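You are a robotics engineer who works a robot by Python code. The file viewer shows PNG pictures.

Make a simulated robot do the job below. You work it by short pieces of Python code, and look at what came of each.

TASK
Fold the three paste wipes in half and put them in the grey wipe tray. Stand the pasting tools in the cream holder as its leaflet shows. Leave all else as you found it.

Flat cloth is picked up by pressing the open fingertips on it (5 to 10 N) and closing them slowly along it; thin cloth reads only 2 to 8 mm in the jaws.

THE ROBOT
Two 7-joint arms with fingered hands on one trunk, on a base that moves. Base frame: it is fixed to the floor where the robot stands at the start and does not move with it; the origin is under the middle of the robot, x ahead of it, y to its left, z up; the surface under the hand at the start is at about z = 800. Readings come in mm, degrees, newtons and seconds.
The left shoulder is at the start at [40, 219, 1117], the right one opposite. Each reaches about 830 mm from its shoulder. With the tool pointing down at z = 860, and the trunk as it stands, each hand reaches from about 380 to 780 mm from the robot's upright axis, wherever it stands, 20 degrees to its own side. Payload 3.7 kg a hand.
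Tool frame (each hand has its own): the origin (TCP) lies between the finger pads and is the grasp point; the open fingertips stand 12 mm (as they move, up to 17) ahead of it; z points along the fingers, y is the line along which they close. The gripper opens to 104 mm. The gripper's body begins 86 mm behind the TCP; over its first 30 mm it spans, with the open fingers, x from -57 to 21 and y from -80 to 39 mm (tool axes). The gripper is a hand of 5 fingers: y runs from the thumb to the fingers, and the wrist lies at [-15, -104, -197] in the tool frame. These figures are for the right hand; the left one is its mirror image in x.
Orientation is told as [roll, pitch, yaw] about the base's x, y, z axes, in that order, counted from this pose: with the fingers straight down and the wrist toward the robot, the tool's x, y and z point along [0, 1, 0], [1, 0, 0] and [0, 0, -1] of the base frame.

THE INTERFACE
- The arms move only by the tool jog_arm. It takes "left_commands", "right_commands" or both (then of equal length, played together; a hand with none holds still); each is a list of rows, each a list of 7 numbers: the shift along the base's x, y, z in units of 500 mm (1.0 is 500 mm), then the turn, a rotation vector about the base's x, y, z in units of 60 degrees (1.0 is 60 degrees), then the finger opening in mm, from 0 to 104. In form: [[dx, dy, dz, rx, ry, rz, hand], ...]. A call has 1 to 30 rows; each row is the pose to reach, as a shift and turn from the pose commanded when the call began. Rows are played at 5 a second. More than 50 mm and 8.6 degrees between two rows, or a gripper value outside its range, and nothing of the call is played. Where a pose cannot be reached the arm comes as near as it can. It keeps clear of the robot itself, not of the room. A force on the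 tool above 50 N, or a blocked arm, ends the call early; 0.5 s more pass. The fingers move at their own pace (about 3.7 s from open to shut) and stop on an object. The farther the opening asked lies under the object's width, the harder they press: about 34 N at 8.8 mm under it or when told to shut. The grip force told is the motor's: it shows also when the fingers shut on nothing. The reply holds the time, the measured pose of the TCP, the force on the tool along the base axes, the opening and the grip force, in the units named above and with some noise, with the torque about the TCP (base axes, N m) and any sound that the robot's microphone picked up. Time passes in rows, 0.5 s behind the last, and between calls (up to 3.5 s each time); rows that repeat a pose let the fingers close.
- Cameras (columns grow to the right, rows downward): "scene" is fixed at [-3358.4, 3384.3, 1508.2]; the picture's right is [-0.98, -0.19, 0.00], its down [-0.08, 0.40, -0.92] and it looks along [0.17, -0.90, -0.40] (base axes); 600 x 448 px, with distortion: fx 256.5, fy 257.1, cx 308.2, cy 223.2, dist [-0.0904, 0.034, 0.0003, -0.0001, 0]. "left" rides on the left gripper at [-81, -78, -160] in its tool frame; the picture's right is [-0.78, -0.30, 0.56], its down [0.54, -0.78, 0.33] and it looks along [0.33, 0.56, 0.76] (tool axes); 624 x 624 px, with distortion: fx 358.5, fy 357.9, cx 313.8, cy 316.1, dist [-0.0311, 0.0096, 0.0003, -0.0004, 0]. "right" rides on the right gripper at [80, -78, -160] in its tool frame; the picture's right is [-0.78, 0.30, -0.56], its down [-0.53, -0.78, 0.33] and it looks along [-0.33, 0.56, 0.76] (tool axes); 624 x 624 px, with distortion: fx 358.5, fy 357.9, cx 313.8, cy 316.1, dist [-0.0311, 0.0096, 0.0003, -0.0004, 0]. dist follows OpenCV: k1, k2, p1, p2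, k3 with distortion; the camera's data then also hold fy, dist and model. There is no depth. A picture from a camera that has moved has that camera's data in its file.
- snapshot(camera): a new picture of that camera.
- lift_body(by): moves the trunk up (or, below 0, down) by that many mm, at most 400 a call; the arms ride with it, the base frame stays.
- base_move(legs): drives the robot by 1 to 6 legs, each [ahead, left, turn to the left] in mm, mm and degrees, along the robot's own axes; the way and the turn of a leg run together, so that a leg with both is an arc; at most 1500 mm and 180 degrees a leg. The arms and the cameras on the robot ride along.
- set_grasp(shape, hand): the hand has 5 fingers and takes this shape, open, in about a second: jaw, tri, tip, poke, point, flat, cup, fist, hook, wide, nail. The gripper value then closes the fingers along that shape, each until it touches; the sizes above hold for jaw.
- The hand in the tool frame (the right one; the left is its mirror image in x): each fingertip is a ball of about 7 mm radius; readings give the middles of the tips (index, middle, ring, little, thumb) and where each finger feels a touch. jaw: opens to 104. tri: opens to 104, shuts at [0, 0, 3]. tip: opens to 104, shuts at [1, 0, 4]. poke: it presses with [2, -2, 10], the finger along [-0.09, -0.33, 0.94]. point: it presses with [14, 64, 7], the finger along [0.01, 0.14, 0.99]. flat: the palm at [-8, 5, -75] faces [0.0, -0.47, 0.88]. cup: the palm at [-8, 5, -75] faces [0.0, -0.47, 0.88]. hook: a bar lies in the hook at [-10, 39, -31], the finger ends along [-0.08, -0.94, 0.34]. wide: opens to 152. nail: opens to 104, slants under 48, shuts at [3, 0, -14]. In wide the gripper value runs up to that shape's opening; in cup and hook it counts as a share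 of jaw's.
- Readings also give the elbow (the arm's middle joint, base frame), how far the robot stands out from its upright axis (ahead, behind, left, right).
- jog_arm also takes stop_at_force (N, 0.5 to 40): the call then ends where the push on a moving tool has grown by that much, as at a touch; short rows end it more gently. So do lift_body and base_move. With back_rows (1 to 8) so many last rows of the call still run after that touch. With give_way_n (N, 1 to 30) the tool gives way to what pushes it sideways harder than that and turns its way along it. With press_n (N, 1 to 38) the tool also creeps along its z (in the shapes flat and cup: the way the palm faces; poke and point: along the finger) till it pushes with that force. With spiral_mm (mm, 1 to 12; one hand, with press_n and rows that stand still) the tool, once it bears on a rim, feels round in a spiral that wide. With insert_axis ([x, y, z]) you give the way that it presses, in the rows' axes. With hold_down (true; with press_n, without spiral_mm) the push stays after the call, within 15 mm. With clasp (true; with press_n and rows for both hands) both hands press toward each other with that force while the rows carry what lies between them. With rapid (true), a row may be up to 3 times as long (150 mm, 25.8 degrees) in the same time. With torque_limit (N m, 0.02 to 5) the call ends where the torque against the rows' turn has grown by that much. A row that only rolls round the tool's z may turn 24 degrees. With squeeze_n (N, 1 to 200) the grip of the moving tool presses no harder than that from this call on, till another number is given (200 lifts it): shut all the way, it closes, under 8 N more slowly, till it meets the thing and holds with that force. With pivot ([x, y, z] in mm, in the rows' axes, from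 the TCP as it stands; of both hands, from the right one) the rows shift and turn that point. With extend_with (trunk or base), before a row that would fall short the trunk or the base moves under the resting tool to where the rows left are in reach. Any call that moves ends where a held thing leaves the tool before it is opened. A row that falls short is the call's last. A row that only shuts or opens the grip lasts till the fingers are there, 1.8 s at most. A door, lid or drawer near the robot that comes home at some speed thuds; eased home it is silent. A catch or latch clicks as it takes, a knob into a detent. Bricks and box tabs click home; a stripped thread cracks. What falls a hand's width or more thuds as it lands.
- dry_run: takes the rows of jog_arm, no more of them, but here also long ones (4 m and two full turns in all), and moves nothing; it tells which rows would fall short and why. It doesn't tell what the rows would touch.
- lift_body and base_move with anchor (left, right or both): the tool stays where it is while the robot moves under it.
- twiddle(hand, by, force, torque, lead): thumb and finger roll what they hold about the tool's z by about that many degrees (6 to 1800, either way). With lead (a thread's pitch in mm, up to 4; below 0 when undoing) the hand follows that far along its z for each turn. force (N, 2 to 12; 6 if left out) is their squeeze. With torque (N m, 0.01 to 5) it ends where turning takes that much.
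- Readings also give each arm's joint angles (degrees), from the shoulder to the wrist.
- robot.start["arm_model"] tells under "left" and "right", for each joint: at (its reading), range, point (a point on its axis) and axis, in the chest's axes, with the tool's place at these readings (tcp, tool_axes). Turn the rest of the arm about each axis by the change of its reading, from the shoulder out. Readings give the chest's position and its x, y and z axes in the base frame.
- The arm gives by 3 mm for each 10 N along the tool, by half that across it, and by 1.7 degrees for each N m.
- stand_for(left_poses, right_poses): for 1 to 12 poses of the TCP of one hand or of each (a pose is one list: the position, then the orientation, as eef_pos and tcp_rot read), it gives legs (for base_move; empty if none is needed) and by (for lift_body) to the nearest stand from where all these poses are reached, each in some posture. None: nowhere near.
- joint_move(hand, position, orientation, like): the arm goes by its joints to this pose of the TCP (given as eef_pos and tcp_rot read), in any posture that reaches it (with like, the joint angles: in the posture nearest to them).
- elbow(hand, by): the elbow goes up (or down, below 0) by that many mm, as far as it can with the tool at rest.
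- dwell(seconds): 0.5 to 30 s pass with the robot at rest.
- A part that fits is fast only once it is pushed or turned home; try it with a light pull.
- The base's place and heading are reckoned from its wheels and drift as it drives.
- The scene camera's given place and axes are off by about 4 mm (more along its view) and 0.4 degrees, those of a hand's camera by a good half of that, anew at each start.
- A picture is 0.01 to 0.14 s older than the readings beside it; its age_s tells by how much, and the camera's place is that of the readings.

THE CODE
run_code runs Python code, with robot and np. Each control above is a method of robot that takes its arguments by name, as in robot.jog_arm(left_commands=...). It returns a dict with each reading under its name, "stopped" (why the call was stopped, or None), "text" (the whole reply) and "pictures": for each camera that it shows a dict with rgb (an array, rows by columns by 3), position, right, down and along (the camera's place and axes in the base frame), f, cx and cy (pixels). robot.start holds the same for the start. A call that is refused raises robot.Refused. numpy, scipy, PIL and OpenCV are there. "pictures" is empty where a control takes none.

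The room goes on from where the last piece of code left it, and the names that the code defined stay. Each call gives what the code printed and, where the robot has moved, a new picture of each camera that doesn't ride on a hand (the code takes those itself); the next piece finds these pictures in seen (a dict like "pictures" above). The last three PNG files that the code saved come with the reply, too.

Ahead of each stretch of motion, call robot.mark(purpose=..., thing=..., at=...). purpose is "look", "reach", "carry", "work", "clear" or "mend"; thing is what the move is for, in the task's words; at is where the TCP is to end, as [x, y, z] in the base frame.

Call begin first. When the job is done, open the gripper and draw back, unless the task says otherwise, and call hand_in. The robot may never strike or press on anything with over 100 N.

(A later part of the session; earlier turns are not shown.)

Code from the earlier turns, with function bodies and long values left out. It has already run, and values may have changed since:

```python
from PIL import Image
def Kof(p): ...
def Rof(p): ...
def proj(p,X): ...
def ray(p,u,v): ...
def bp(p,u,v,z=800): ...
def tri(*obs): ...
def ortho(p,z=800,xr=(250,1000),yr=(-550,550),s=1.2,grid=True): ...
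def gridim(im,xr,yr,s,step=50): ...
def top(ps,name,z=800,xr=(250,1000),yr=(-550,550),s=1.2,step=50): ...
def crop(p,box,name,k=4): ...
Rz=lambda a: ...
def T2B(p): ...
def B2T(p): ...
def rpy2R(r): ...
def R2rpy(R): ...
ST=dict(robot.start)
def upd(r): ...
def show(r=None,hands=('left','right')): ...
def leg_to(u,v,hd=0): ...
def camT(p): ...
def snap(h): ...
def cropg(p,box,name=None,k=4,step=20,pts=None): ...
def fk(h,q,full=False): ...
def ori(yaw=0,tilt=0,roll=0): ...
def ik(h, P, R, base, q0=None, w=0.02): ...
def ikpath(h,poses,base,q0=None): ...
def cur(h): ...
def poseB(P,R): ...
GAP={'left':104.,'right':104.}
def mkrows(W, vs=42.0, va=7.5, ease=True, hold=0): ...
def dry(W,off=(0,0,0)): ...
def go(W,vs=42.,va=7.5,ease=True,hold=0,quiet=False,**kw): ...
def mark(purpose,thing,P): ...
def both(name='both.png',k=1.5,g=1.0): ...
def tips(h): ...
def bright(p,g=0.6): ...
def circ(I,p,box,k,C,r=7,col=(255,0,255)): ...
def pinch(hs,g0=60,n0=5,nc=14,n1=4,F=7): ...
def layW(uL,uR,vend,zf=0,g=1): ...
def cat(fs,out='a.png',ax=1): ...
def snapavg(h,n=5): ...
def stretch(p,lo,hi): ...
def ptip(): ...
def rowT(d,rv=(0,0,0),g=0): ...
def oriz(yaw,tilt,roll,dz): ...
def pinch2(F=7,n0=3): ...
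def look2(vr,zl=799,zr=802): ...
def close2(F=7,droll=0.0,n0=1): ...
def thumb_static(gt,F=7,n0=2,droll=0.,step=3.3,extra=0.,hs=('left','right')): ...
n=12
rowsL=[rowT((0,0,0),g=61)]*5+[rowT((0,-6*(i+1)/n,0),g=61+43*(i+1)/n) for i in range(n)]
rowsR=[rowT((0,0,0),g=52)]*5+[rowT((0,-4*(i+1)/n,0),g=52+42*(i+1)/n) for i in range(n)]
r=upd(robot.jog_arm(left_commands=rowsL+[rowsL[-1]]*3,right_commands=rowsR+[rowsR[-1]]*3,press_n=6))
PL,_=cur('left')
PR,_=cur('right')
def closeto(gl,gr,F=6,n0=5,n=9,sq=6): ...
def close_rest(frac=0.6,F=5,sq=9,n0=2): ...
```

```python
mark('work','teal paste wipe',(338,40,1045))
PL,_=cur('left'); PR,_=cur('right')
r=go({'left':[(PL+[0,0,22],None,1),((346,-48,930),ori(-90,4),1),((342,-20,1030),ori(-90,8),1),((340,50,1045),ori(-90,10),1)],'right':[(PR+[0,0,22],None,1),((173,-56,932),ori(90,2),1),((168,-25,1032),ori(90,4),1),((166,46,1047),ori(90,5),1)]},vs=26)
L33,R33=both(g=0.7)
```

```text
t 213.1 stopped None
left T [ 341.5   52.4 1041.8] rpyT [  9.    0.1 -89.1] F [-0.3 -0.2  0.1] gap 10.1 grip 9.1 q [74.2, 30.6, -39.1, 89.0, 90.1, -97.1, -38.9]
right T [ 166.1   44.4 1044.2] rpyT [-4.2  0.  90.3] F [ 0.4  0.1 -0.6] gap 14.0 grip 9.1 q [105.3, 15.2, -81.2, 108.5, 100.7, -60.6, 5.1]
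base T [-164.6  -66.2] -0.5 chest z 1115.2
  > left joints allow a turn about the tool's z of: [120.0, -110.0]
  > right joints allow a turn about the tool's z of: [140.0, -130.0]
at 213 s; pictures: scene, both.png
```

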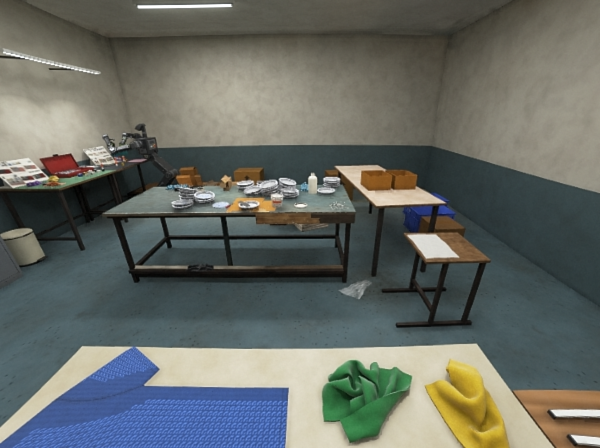

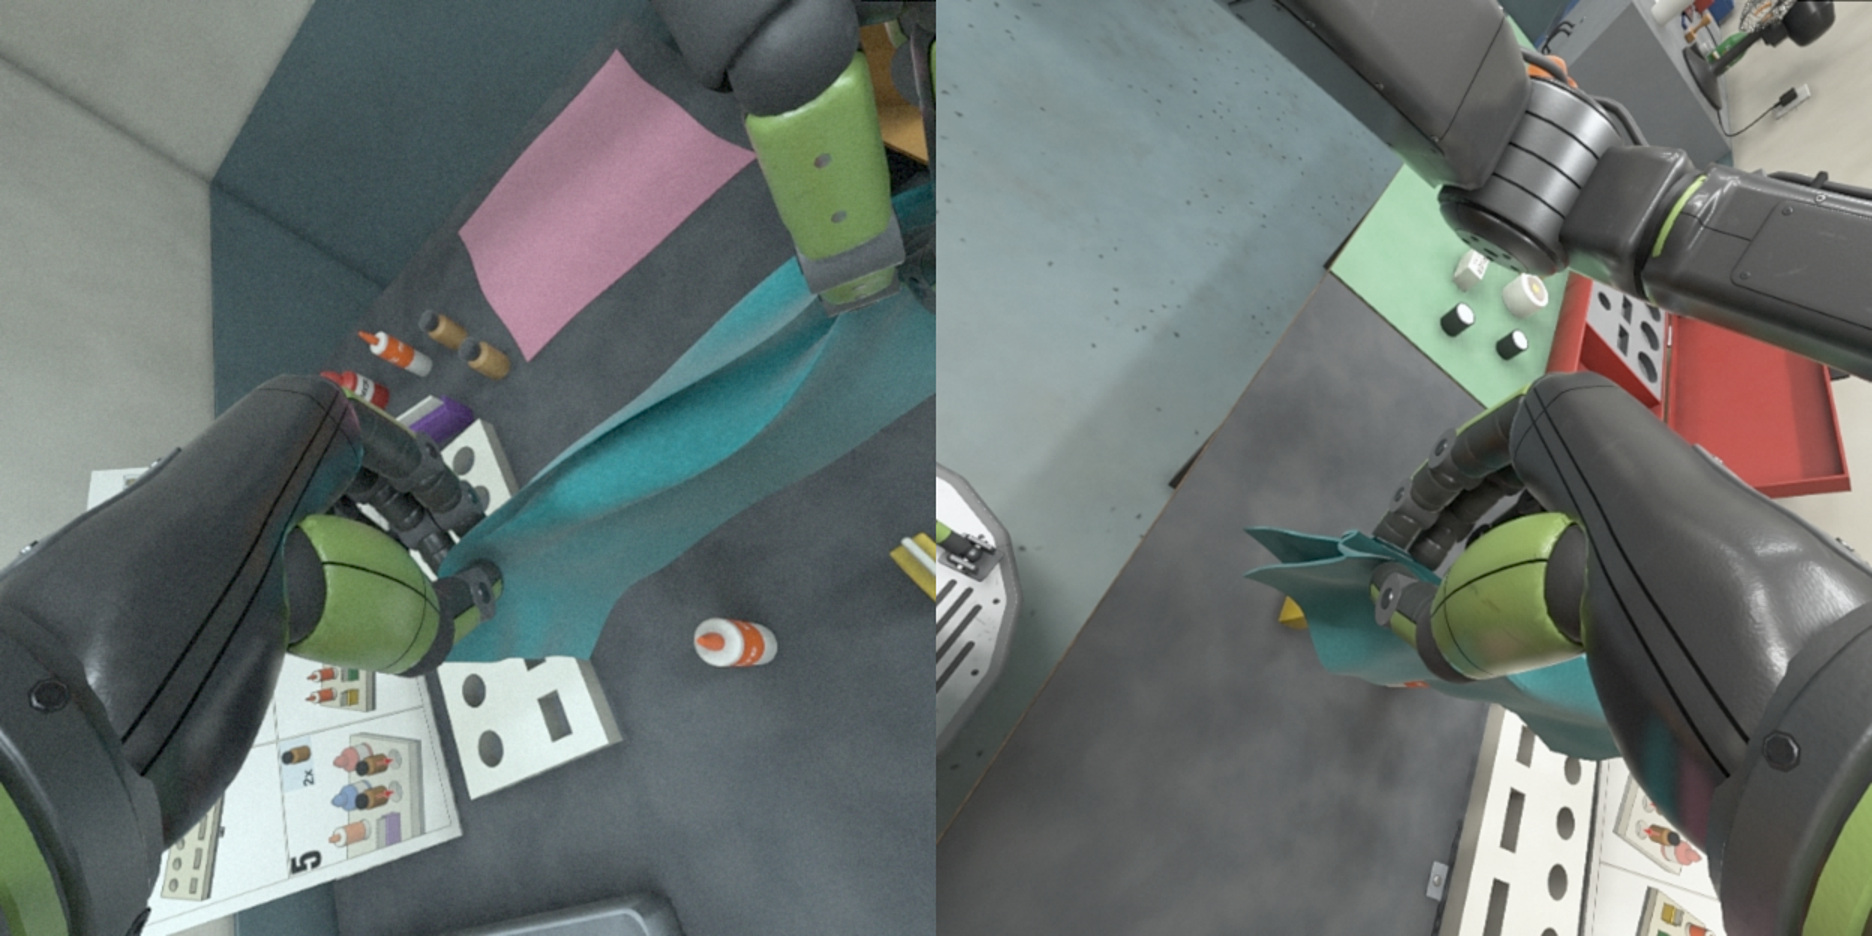

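```python
mark('carry','teal paste wipe',(690,280,850))
r=upd(robot.base_move(legs=[leg_to(30,106)])); show(r)
W={'left':[((660,325,1010),ori(-90,18,0),1),((696,362,935),ori(-90,20,4),1)],'right':[((486,321,1013),ori(90,8,0),1),((522,360,938),ori(90,10,4),1)]}
dry(W)
go(W,vs=30,hold=1)
L34,R34=both(g=0.7)
top(bright(L34,.8),'a.png',z=835,xr=(430,830),yr=(130,430),s=2.5,step=25);top(R34,'b.png',z=835,xr=(430,830),yr=(130,430),s=2.5,step=25); cat(['a.png','b.png'])
```

```text
t 215.8 stopped None
left T [ 538.5  227.7 1041.8] rpyT [  9.    0.1 -88.5] F [-0.6 -0.6 -0.1] gap 10.1 grip 9.6 q [74.1, 30.6, -39.1, 89.0, 90.2, -97.1, -38.9]
right T [ 363.1  218.  1044.1] rpyT [-4.2  0.  91.1] F [ 0.5  0.3 -0.4] gap 14.0 grip 9.0 q [105.3, 15.2, -81.2, 108.5, 100.7, -60.6, 5.2]
base T [ 36.  108.9] 0.7 chest z 1115.2
every row is in reach
left fingertips at the last pose, as now bent (base frame): [[618.0, 469.0, 929.0], [632.0, 474.0, 934.0], [645.0, 479.0, 943.0], [655.0, 478.0, 960.0], [617.0, 485.0, 935.0]]
right fingertips at the last pose, as now bent (base frame): [[440.0, 460.0, 935.0], [456.0, 465.0, 938.0], [472.0, 464.0, 943.0], [485.0, 467.0, 958.0], [449.0, 444.0, 937.0]]
t 218.9 stopped None
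left T [696.1 361.2 935.1] rpyT [ 20.2   3.6 -88.7] F [-0.2 -0.1  0.2] gap 10.1 grip 8.9 q [75.6, 26.9, -40.7, 44.1, 80.4, -85.5, -88.2]
right T [522.5 359.7 937.6] rpyT [-10.   -3.9  90.6] F [ 0.1  0.2 -0.7] gap 14.0 grip 8.6 q [90.0, -12.2, -87.1, 56.8, 96.2, -50.9, -26.9]
base T [ 35.9 108.8] 0.7 chest z 1115.7
  > left joints allow a turn about the tool's z of: [10.0, -70.0]
  > right joints allow a turn about the tool's z of: [80.0, -20.0]
at 219 s; pictures: scene, both.png, a.png
```

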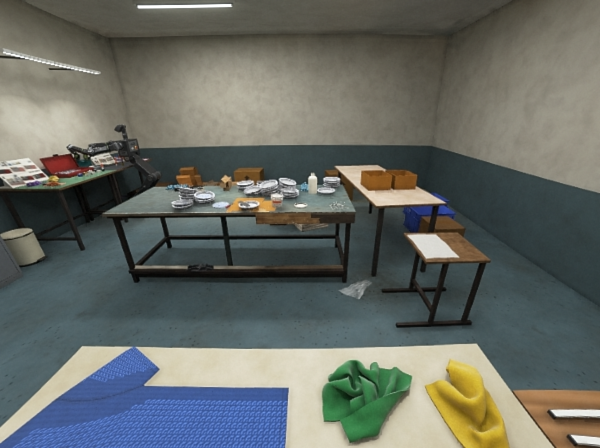

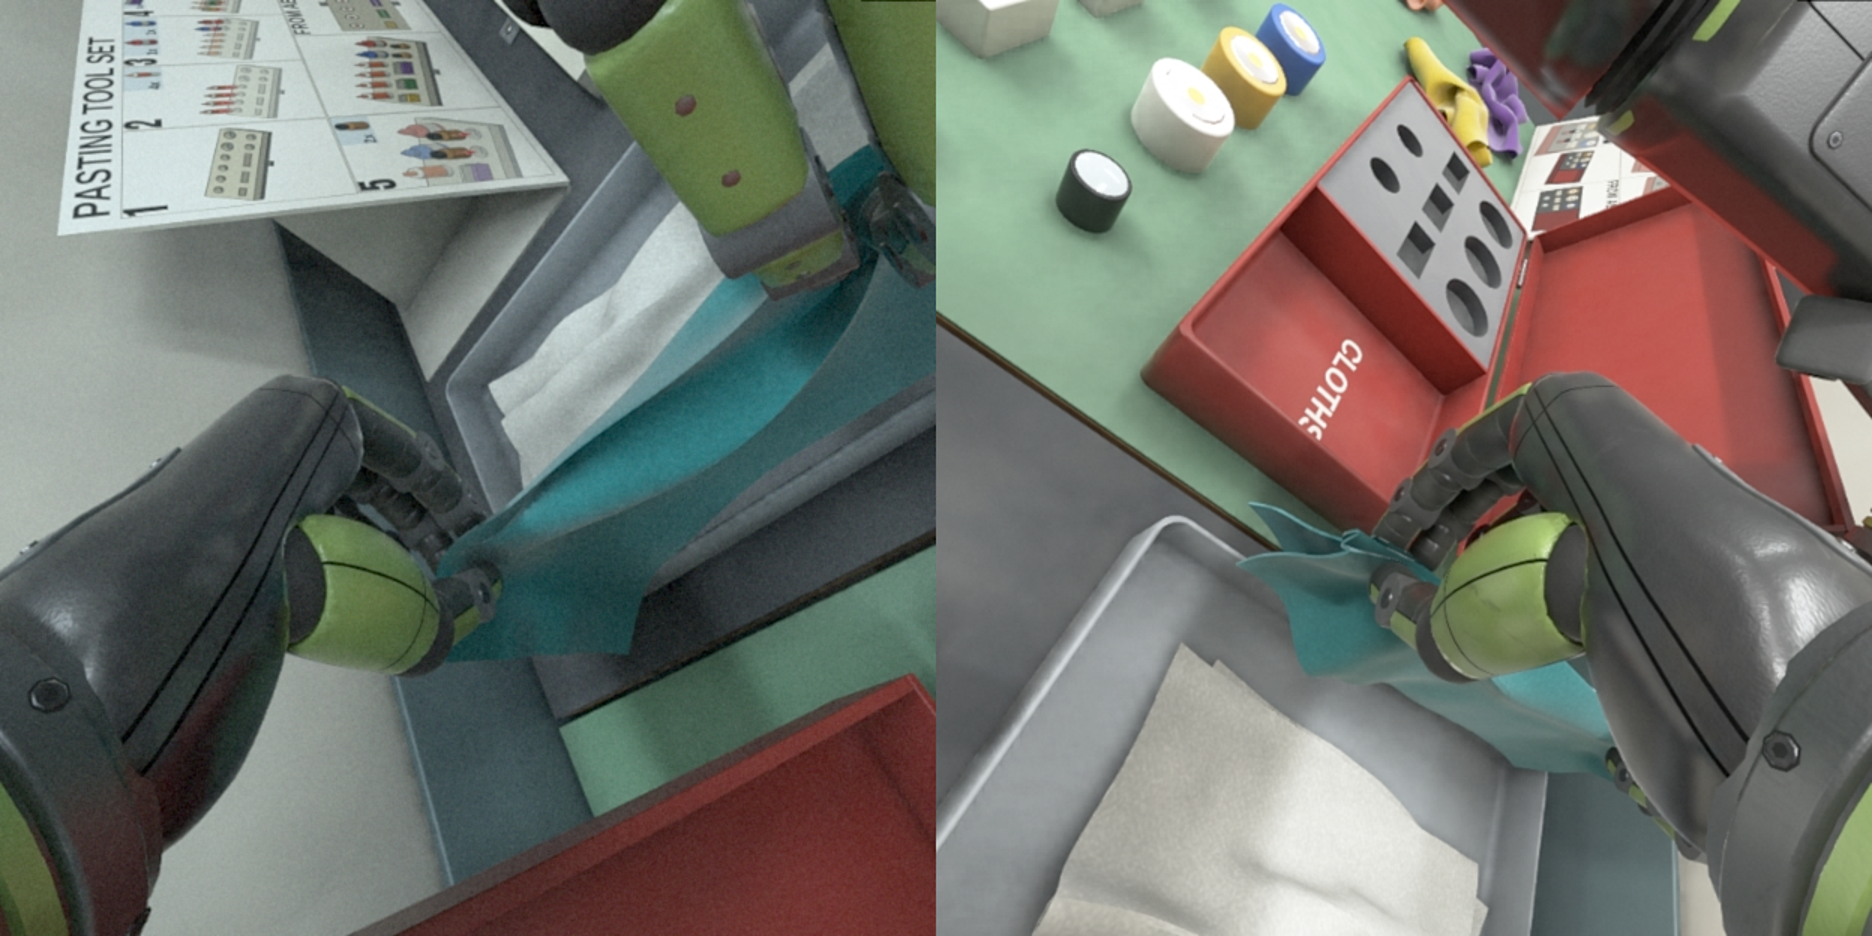

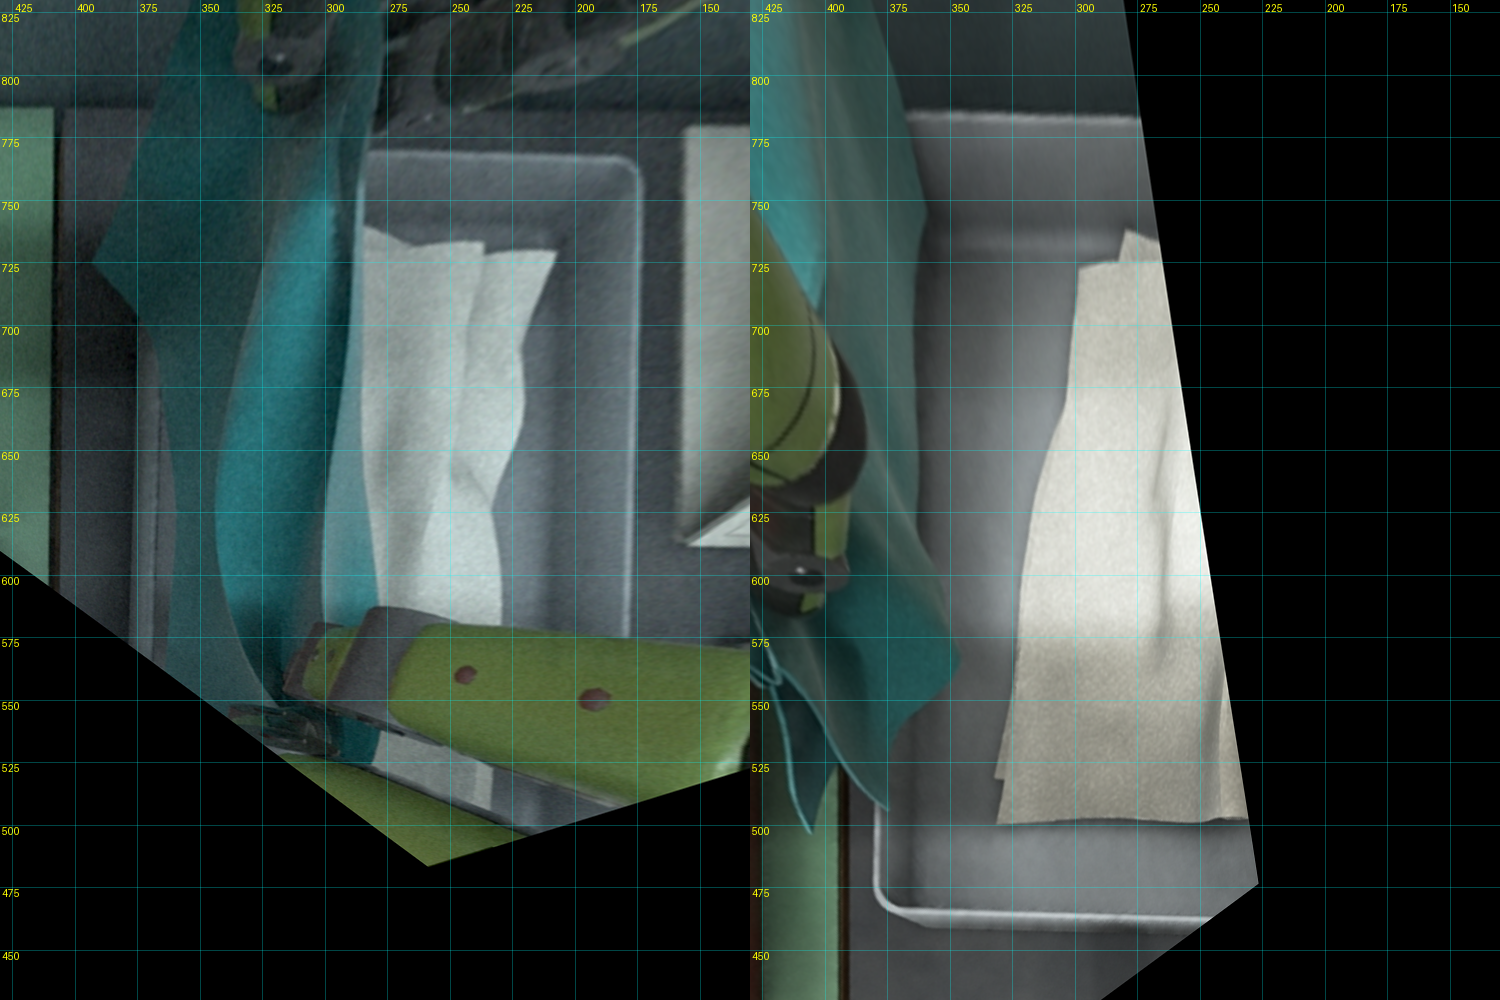

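```python
pts=[(358,893,7),(332,862,11),(303,846,14),(284,842,15)]
W={'left':[((692,v,z),ori(-90,20,ro),1) for v,z,ro in pts],'right':[((518,v-2,z+3),ori(90,10,ro),1) for v,z,ro in pts]}
go(W,vs=14,hold=1)
L35,R35=both(g=0.7)
top(bright(L35,.8),'a.png',z=808,xr=(430,830),yr=(130,430),s=2.5,step=25);top(bright(R35,.7),'b.png',z=808,xr=(430,830),yr=(130,430),s=2.5,step=25); cat(['a.png','b.png'])
```

```text
t 221.7 stopped None
left T [691.8 284.  842. ] rpyT [ 20.3  14.  -84.8] F [-0.5 -0.2  0.2] gap 9.4 grip 8.9 q [67.7, 21.1, -50.5, 53.7, 68.6, -74.5, -73.2]
right T [517.8 281.5 844.6] rpyT [-10.3 -14.6  92.6] F [ 0.5  0.4 -0.7] gap 14.0 grip 9.6 q [75.0, 7.9, -88.2, 76.7, 93.0, -35.7, -34.8]
base T [ 35.9 108.8] 0.7 chest z 1115.3
  > left joints allow a turn about the tool's z of: [30.0, -70.0]
  > right joints allow a turn about the tool's z of: [0.0, -70.0]
at 222 s; pictures: scene, both.png, a.png
```

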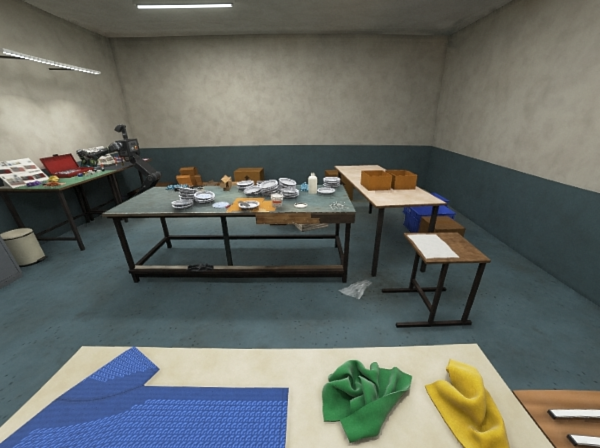

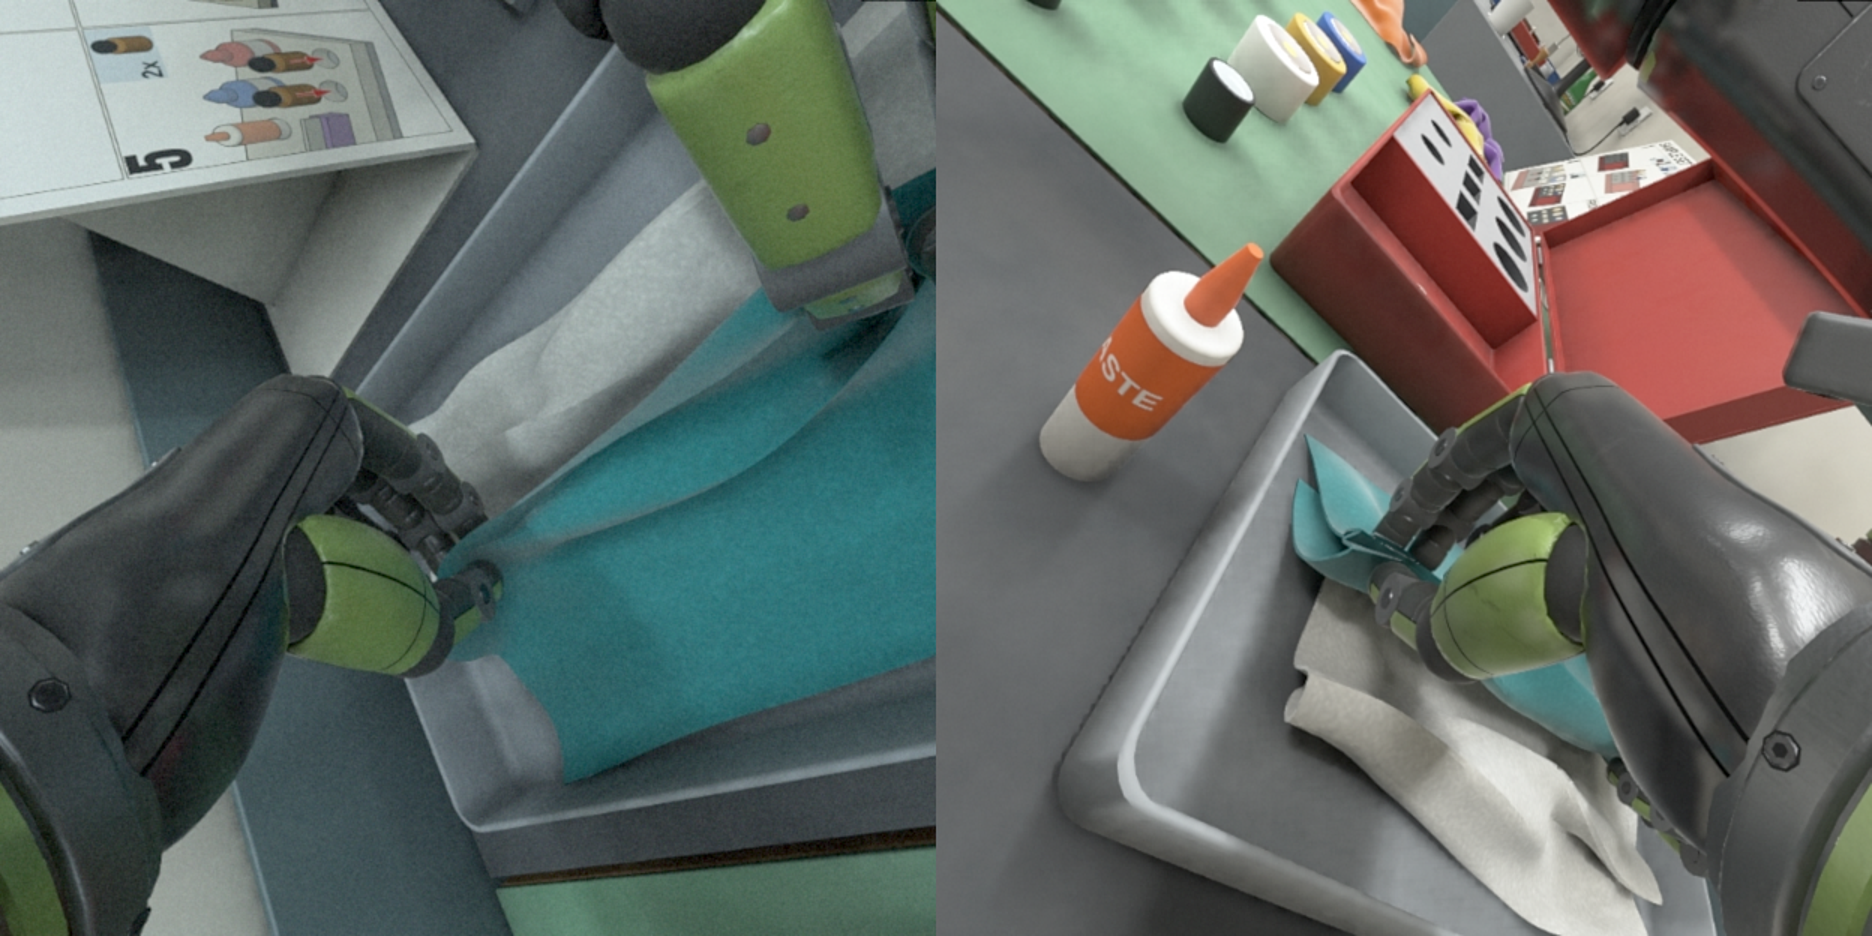

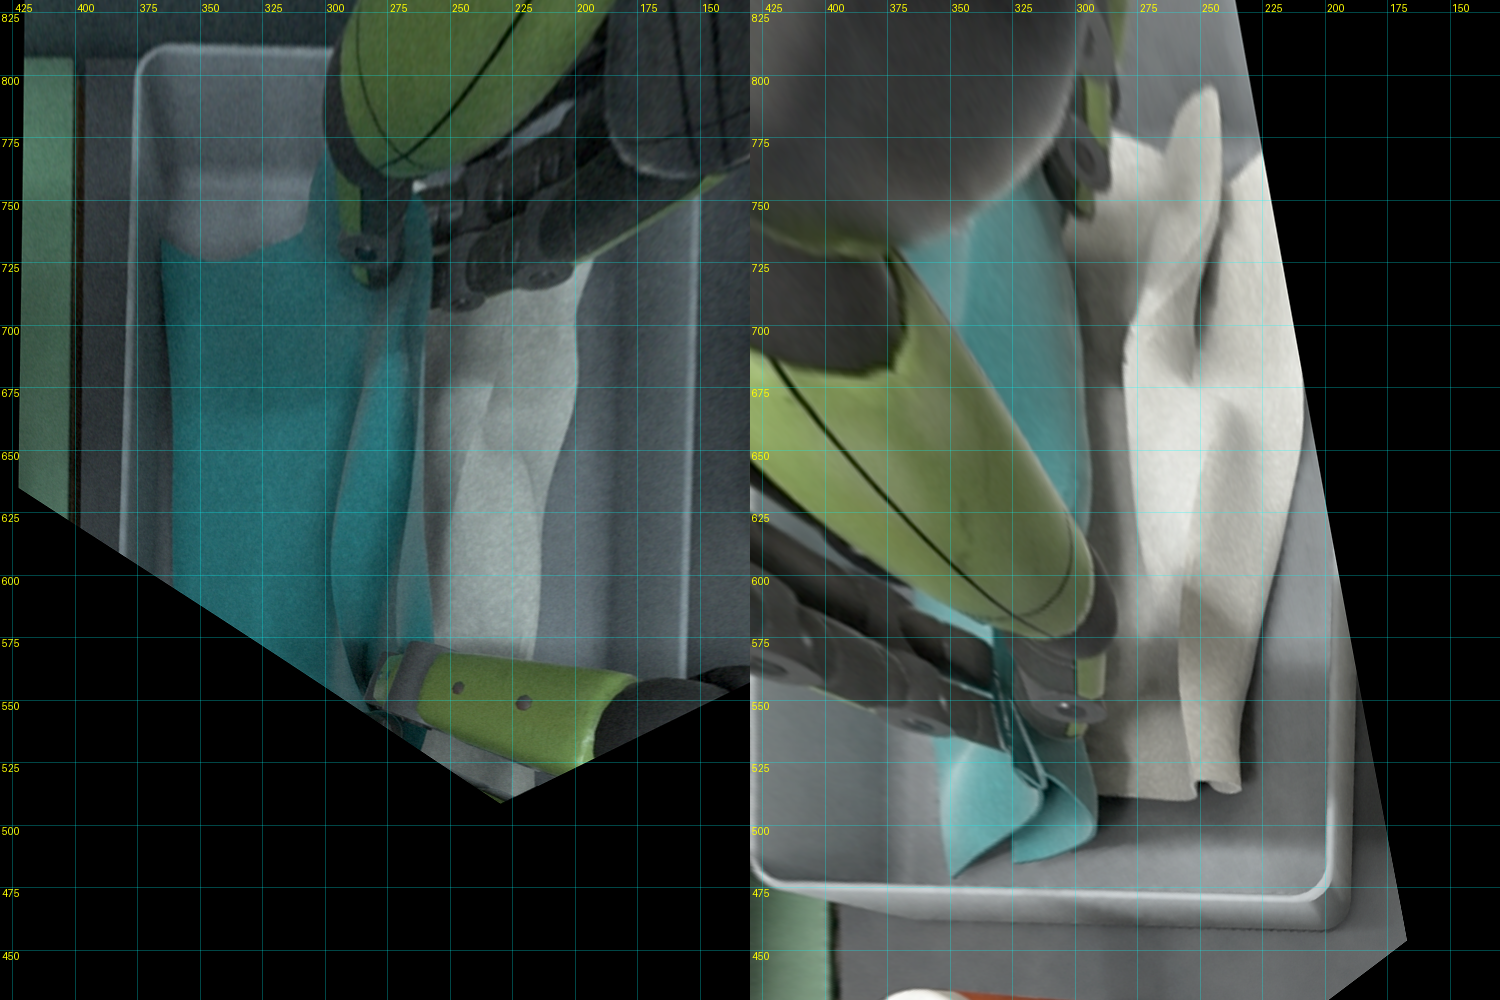

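```python
mark('carry','teal paste wipe',(692,266,845))
go({'left':[((692,268,843),None,1)],'right':[((520,266,846),None,1)]},vs=6,quiet=True)
mark('clear','teal paste wipe',(640,250,965))
go({'left':[((692,260,849),None,40)],'right':[((520,258,852),None,40)]},vs=1.6,hold=1,quiet=True)
go({'left':[((688,250,890),None,52),((625,255,965),ori(-90,12,3),66)],'right':[((518,248,892),None,52),((455,262,980),ori(90,5,3),66)]},vs=30)
L36,R36=snapavg('left',3),snapavg('right',3)
Image.fromarray(np.hstack([bright(L36,.7)['rgb'],bright(R36,.7)['rgb']])).resize((1872,936),Image.BICUBIC).save('both.png')
top(bright(L36,.7),'a.png',z=810,xr=(430,830),yr=(130,430),s=2.5,step=25);top(bright(R36,.7),'b.png',z=812,xr=(430,830),yr=(130,430),s=2.5,step=25); cat(['a.png','b.png'])
```

```text
t 226.7 stopped None
left T [625.5 255.1 965.3] rpyT [ 12.4   3.  -89.5] F [ 0.3 -0.4  0.2] gap 65.9 grip 0.1 q [72.2, 26.0, -42.3, 68.7, 81.7, -91.1, -60.7]
right T [454.3 262.3 980.1] rpyT [-5.2 -3.2 90.4] F [ 0.2  0.3 -0.4] gap 65.1 grip 0.1 q [96.2, 8.6, -86.8, 89.8, 97.5, -53.5, -10.3]
base T [ 35.9 108.8] 0.7 chest z 1114.5
  > left joints allow a turn about the tool's z of: [60.0, -80.0]
  > right joints allow a turn about the tool's z of: [140.0, -80.0]
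at 227 s; pictures: scene, both.png, a.png
```

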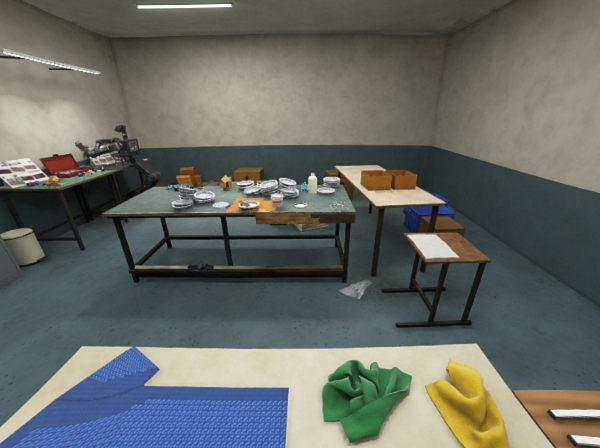

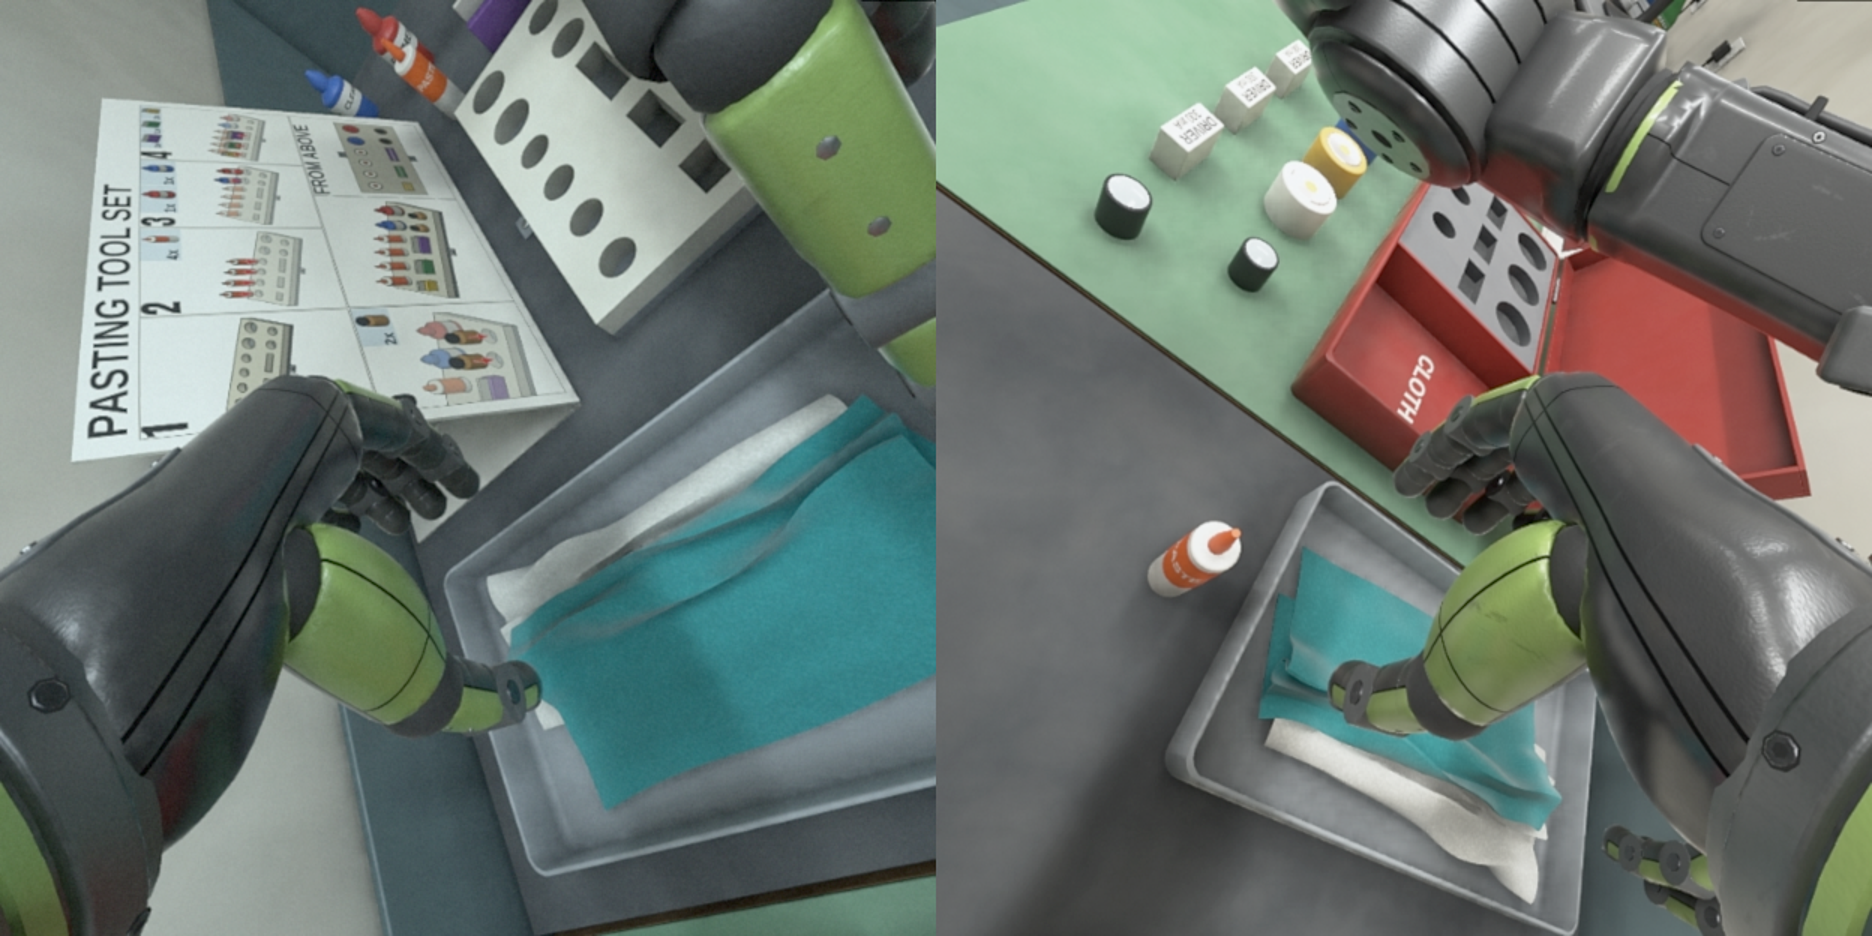

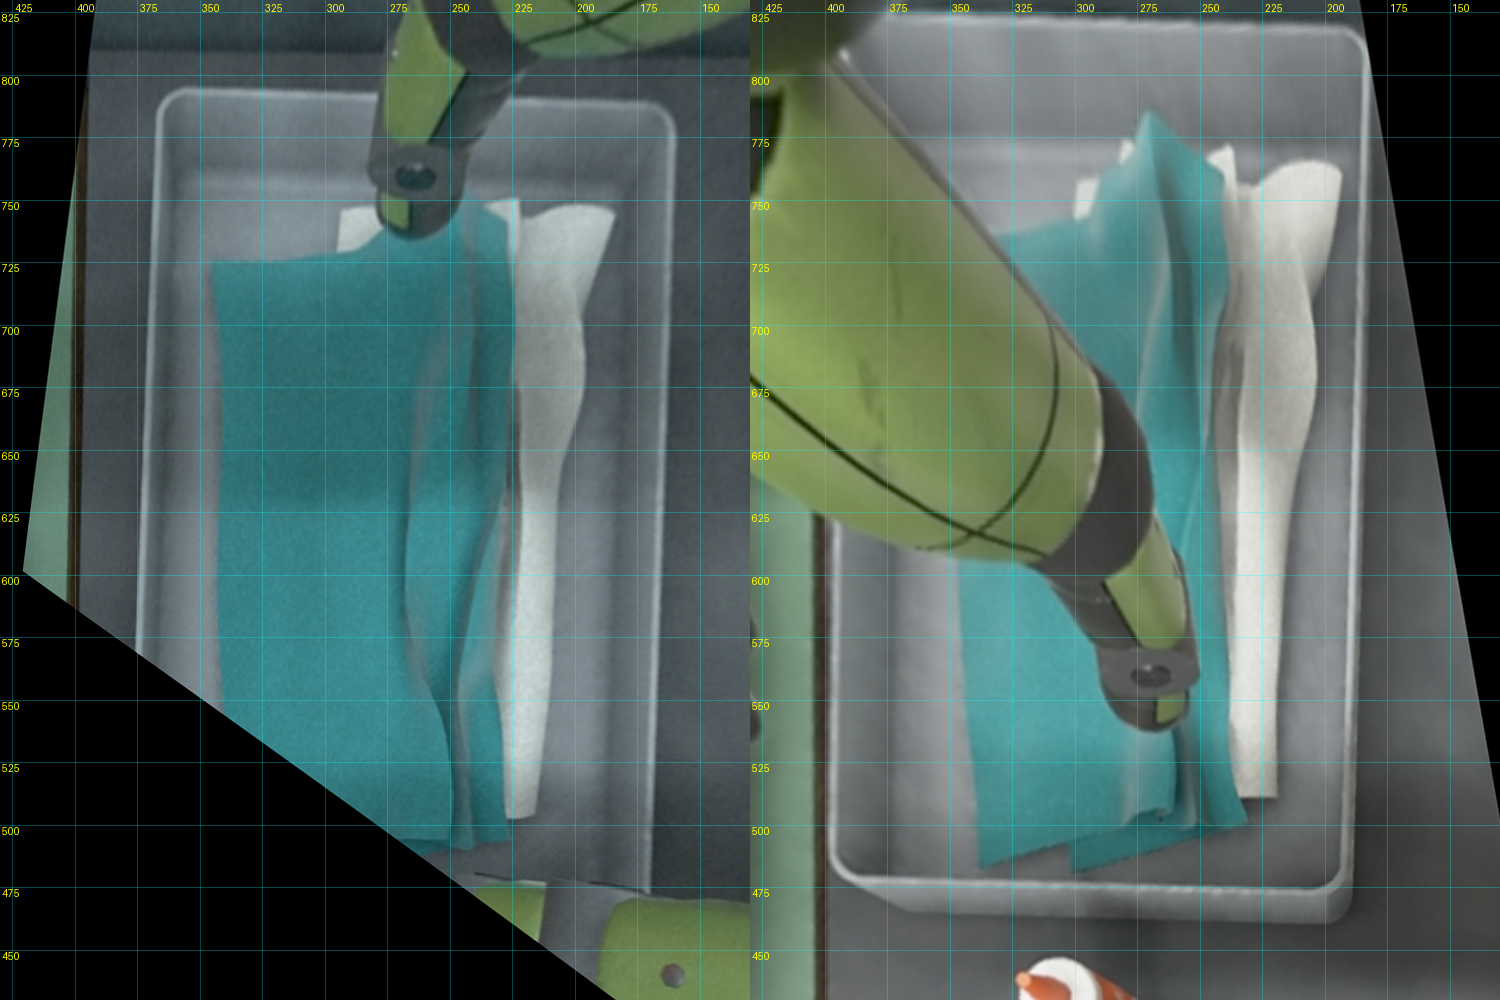

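```python
L36,R36=snapavg('left',6),snapavg('right',6)
A=cropg(stretch(L36,20,170),(310,370,450,560),k=6); B=cropg(stretch(R36,0,200),(330,420,450,610),k=6); C=cropg(stretch(R36,0,170),(190,345,300,535),k=6)
Image.fromarray(np.hstack([A,B,C])).save('a.png')
cropg(stretch(L35,10,140),(260,340,440,540),'b.png',k=5)
```

```text
at 227 s; pictures: b.png
```

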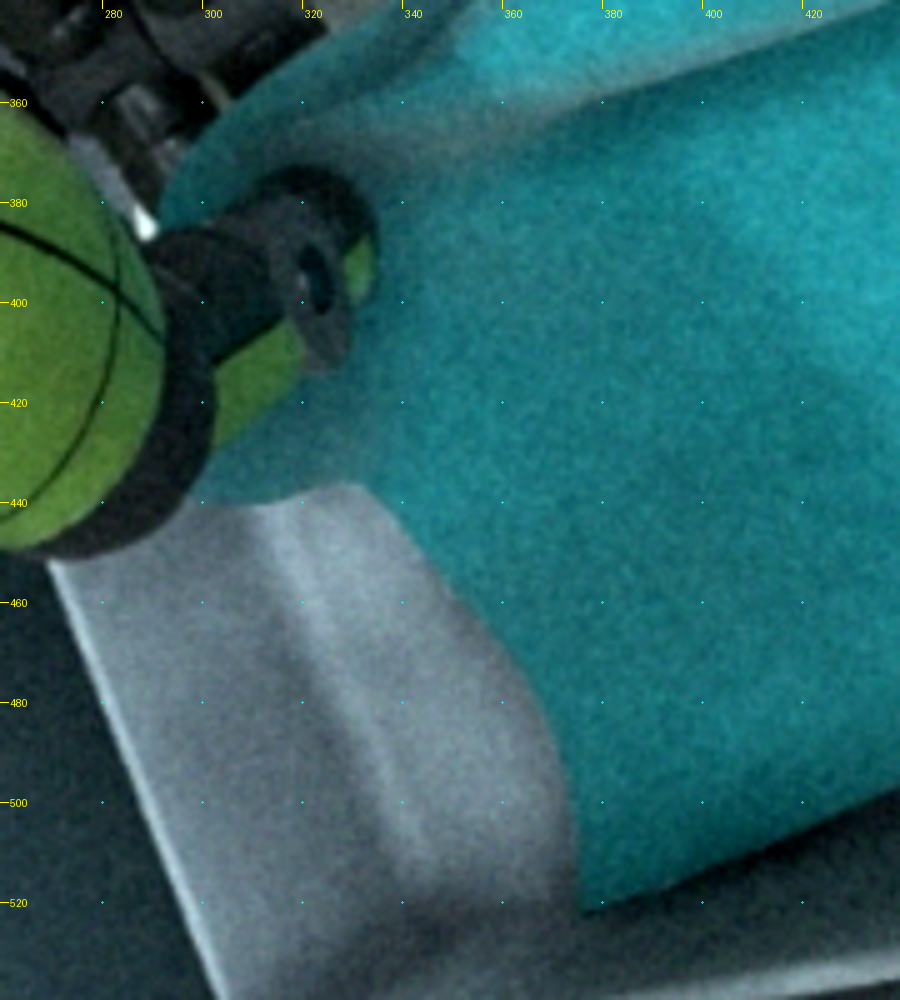

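View /workdir/runs/start0/a.png

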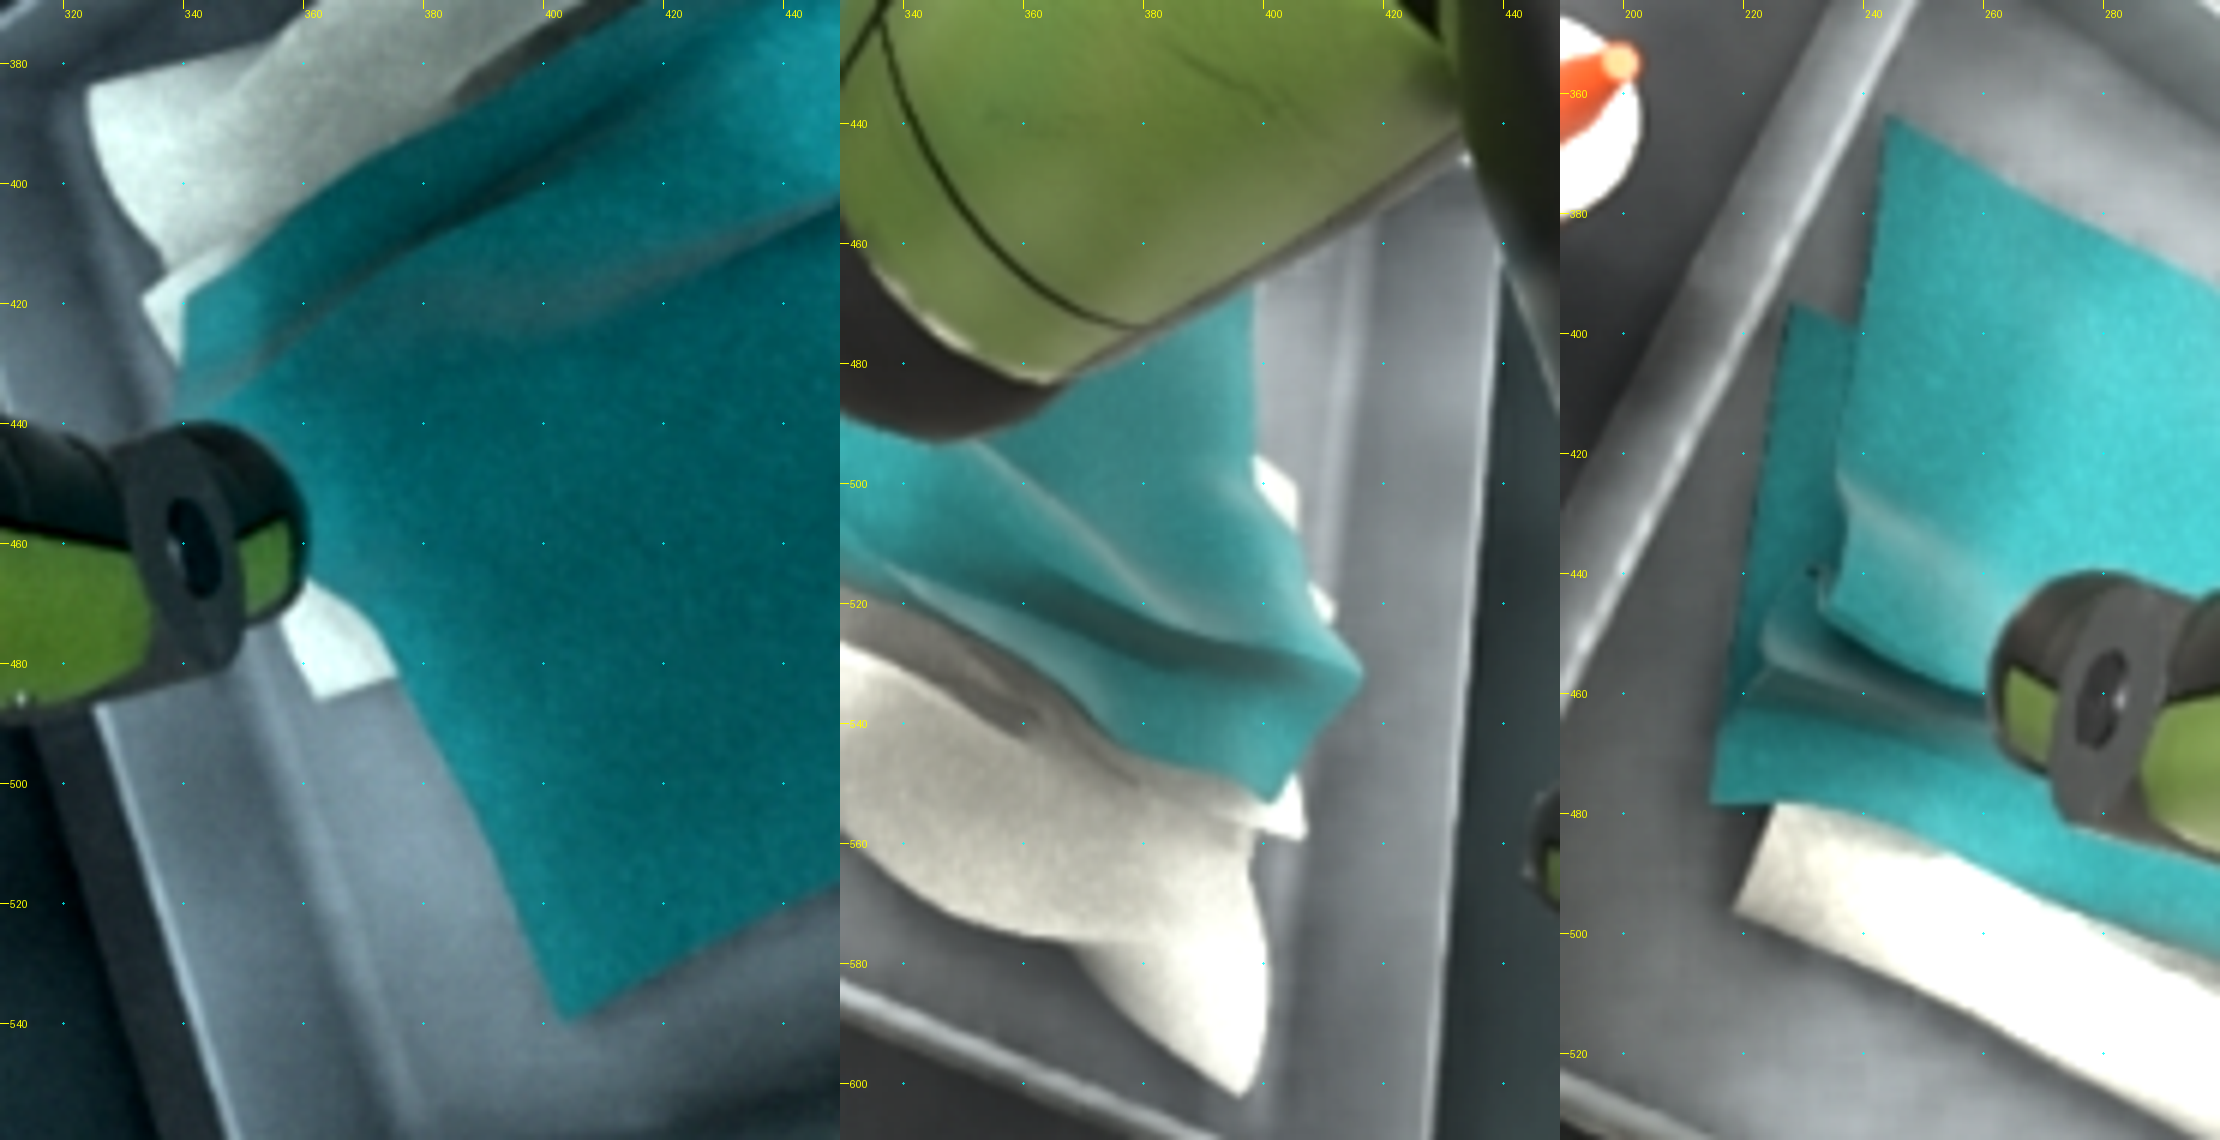

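```python
mark('work','teal paste wipe',(690,256,818))
go({'left':[((675,278,890),ori(-90,18,0),20),((690,284,832),ori(-90,20,0),8)],'right':[((505,284,895),ori(90,4,0),20),((522,286,832),ori(90,4,0),8)]},vs=18,hold=2,quiet=True)
n=9
rows=[rowT((0,0,0),g=8)]*7+[rowT((0,-25*(i+1)/n,0),g=8) for i in range(n)]
r=upd(robot.jog_arm(left_commands=rows+[rows[-1]],right_commands=rows+[rows[-1]],press_n=2.5,insert_axis=[0,0,-1])); show(r)
L37,R37=snapavg('left',3),snapavg('right',3)
Image.fromarray(np.hstack([bright(L37,.7)['rgb'],bright(R37,.7)['rgb']])).resize((1872,936),Image.BICUBIC).save('both.png')
top(bright(L37,.7),'a.png',z=808,xr=(430,830),yr=(130,430),s=2.5,step=25);top(bright(R37,.7),'b.png',z=810,xr=(430,830),yr=(130,430),s=2.5,step=25); cat(['a.png','b.png'])
```

```text
t 233.5 stopped None
left T [689.2 258.8 817.1] rpyT [ 19.7   0.3 -90. ] F [0.  0.7 2.9] gap 8.2 grip 0.0 q [62.8, 19.0, -41.4, 47.2, 77.8, -72.2, -86.6]
right T [522.  261.2 819.8] rpyT [-4.1  0.1 90.2] F [-0.4  2.   2.5] gap 8.6 grip 0.0 q [79.1, 1.6, -91.7, 66.7, 95.3, -49.0, -31.4]
base T [ 35.9 108.8] 0.7 chest z 1114.5
  > left joints allow a turn about the tool's z of: [20.0, -70.0]
  > right joints allow a turn about the tool's z of: [120.0, -40.0]
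at 234 s; pictures: scene, both.png, a.png
```

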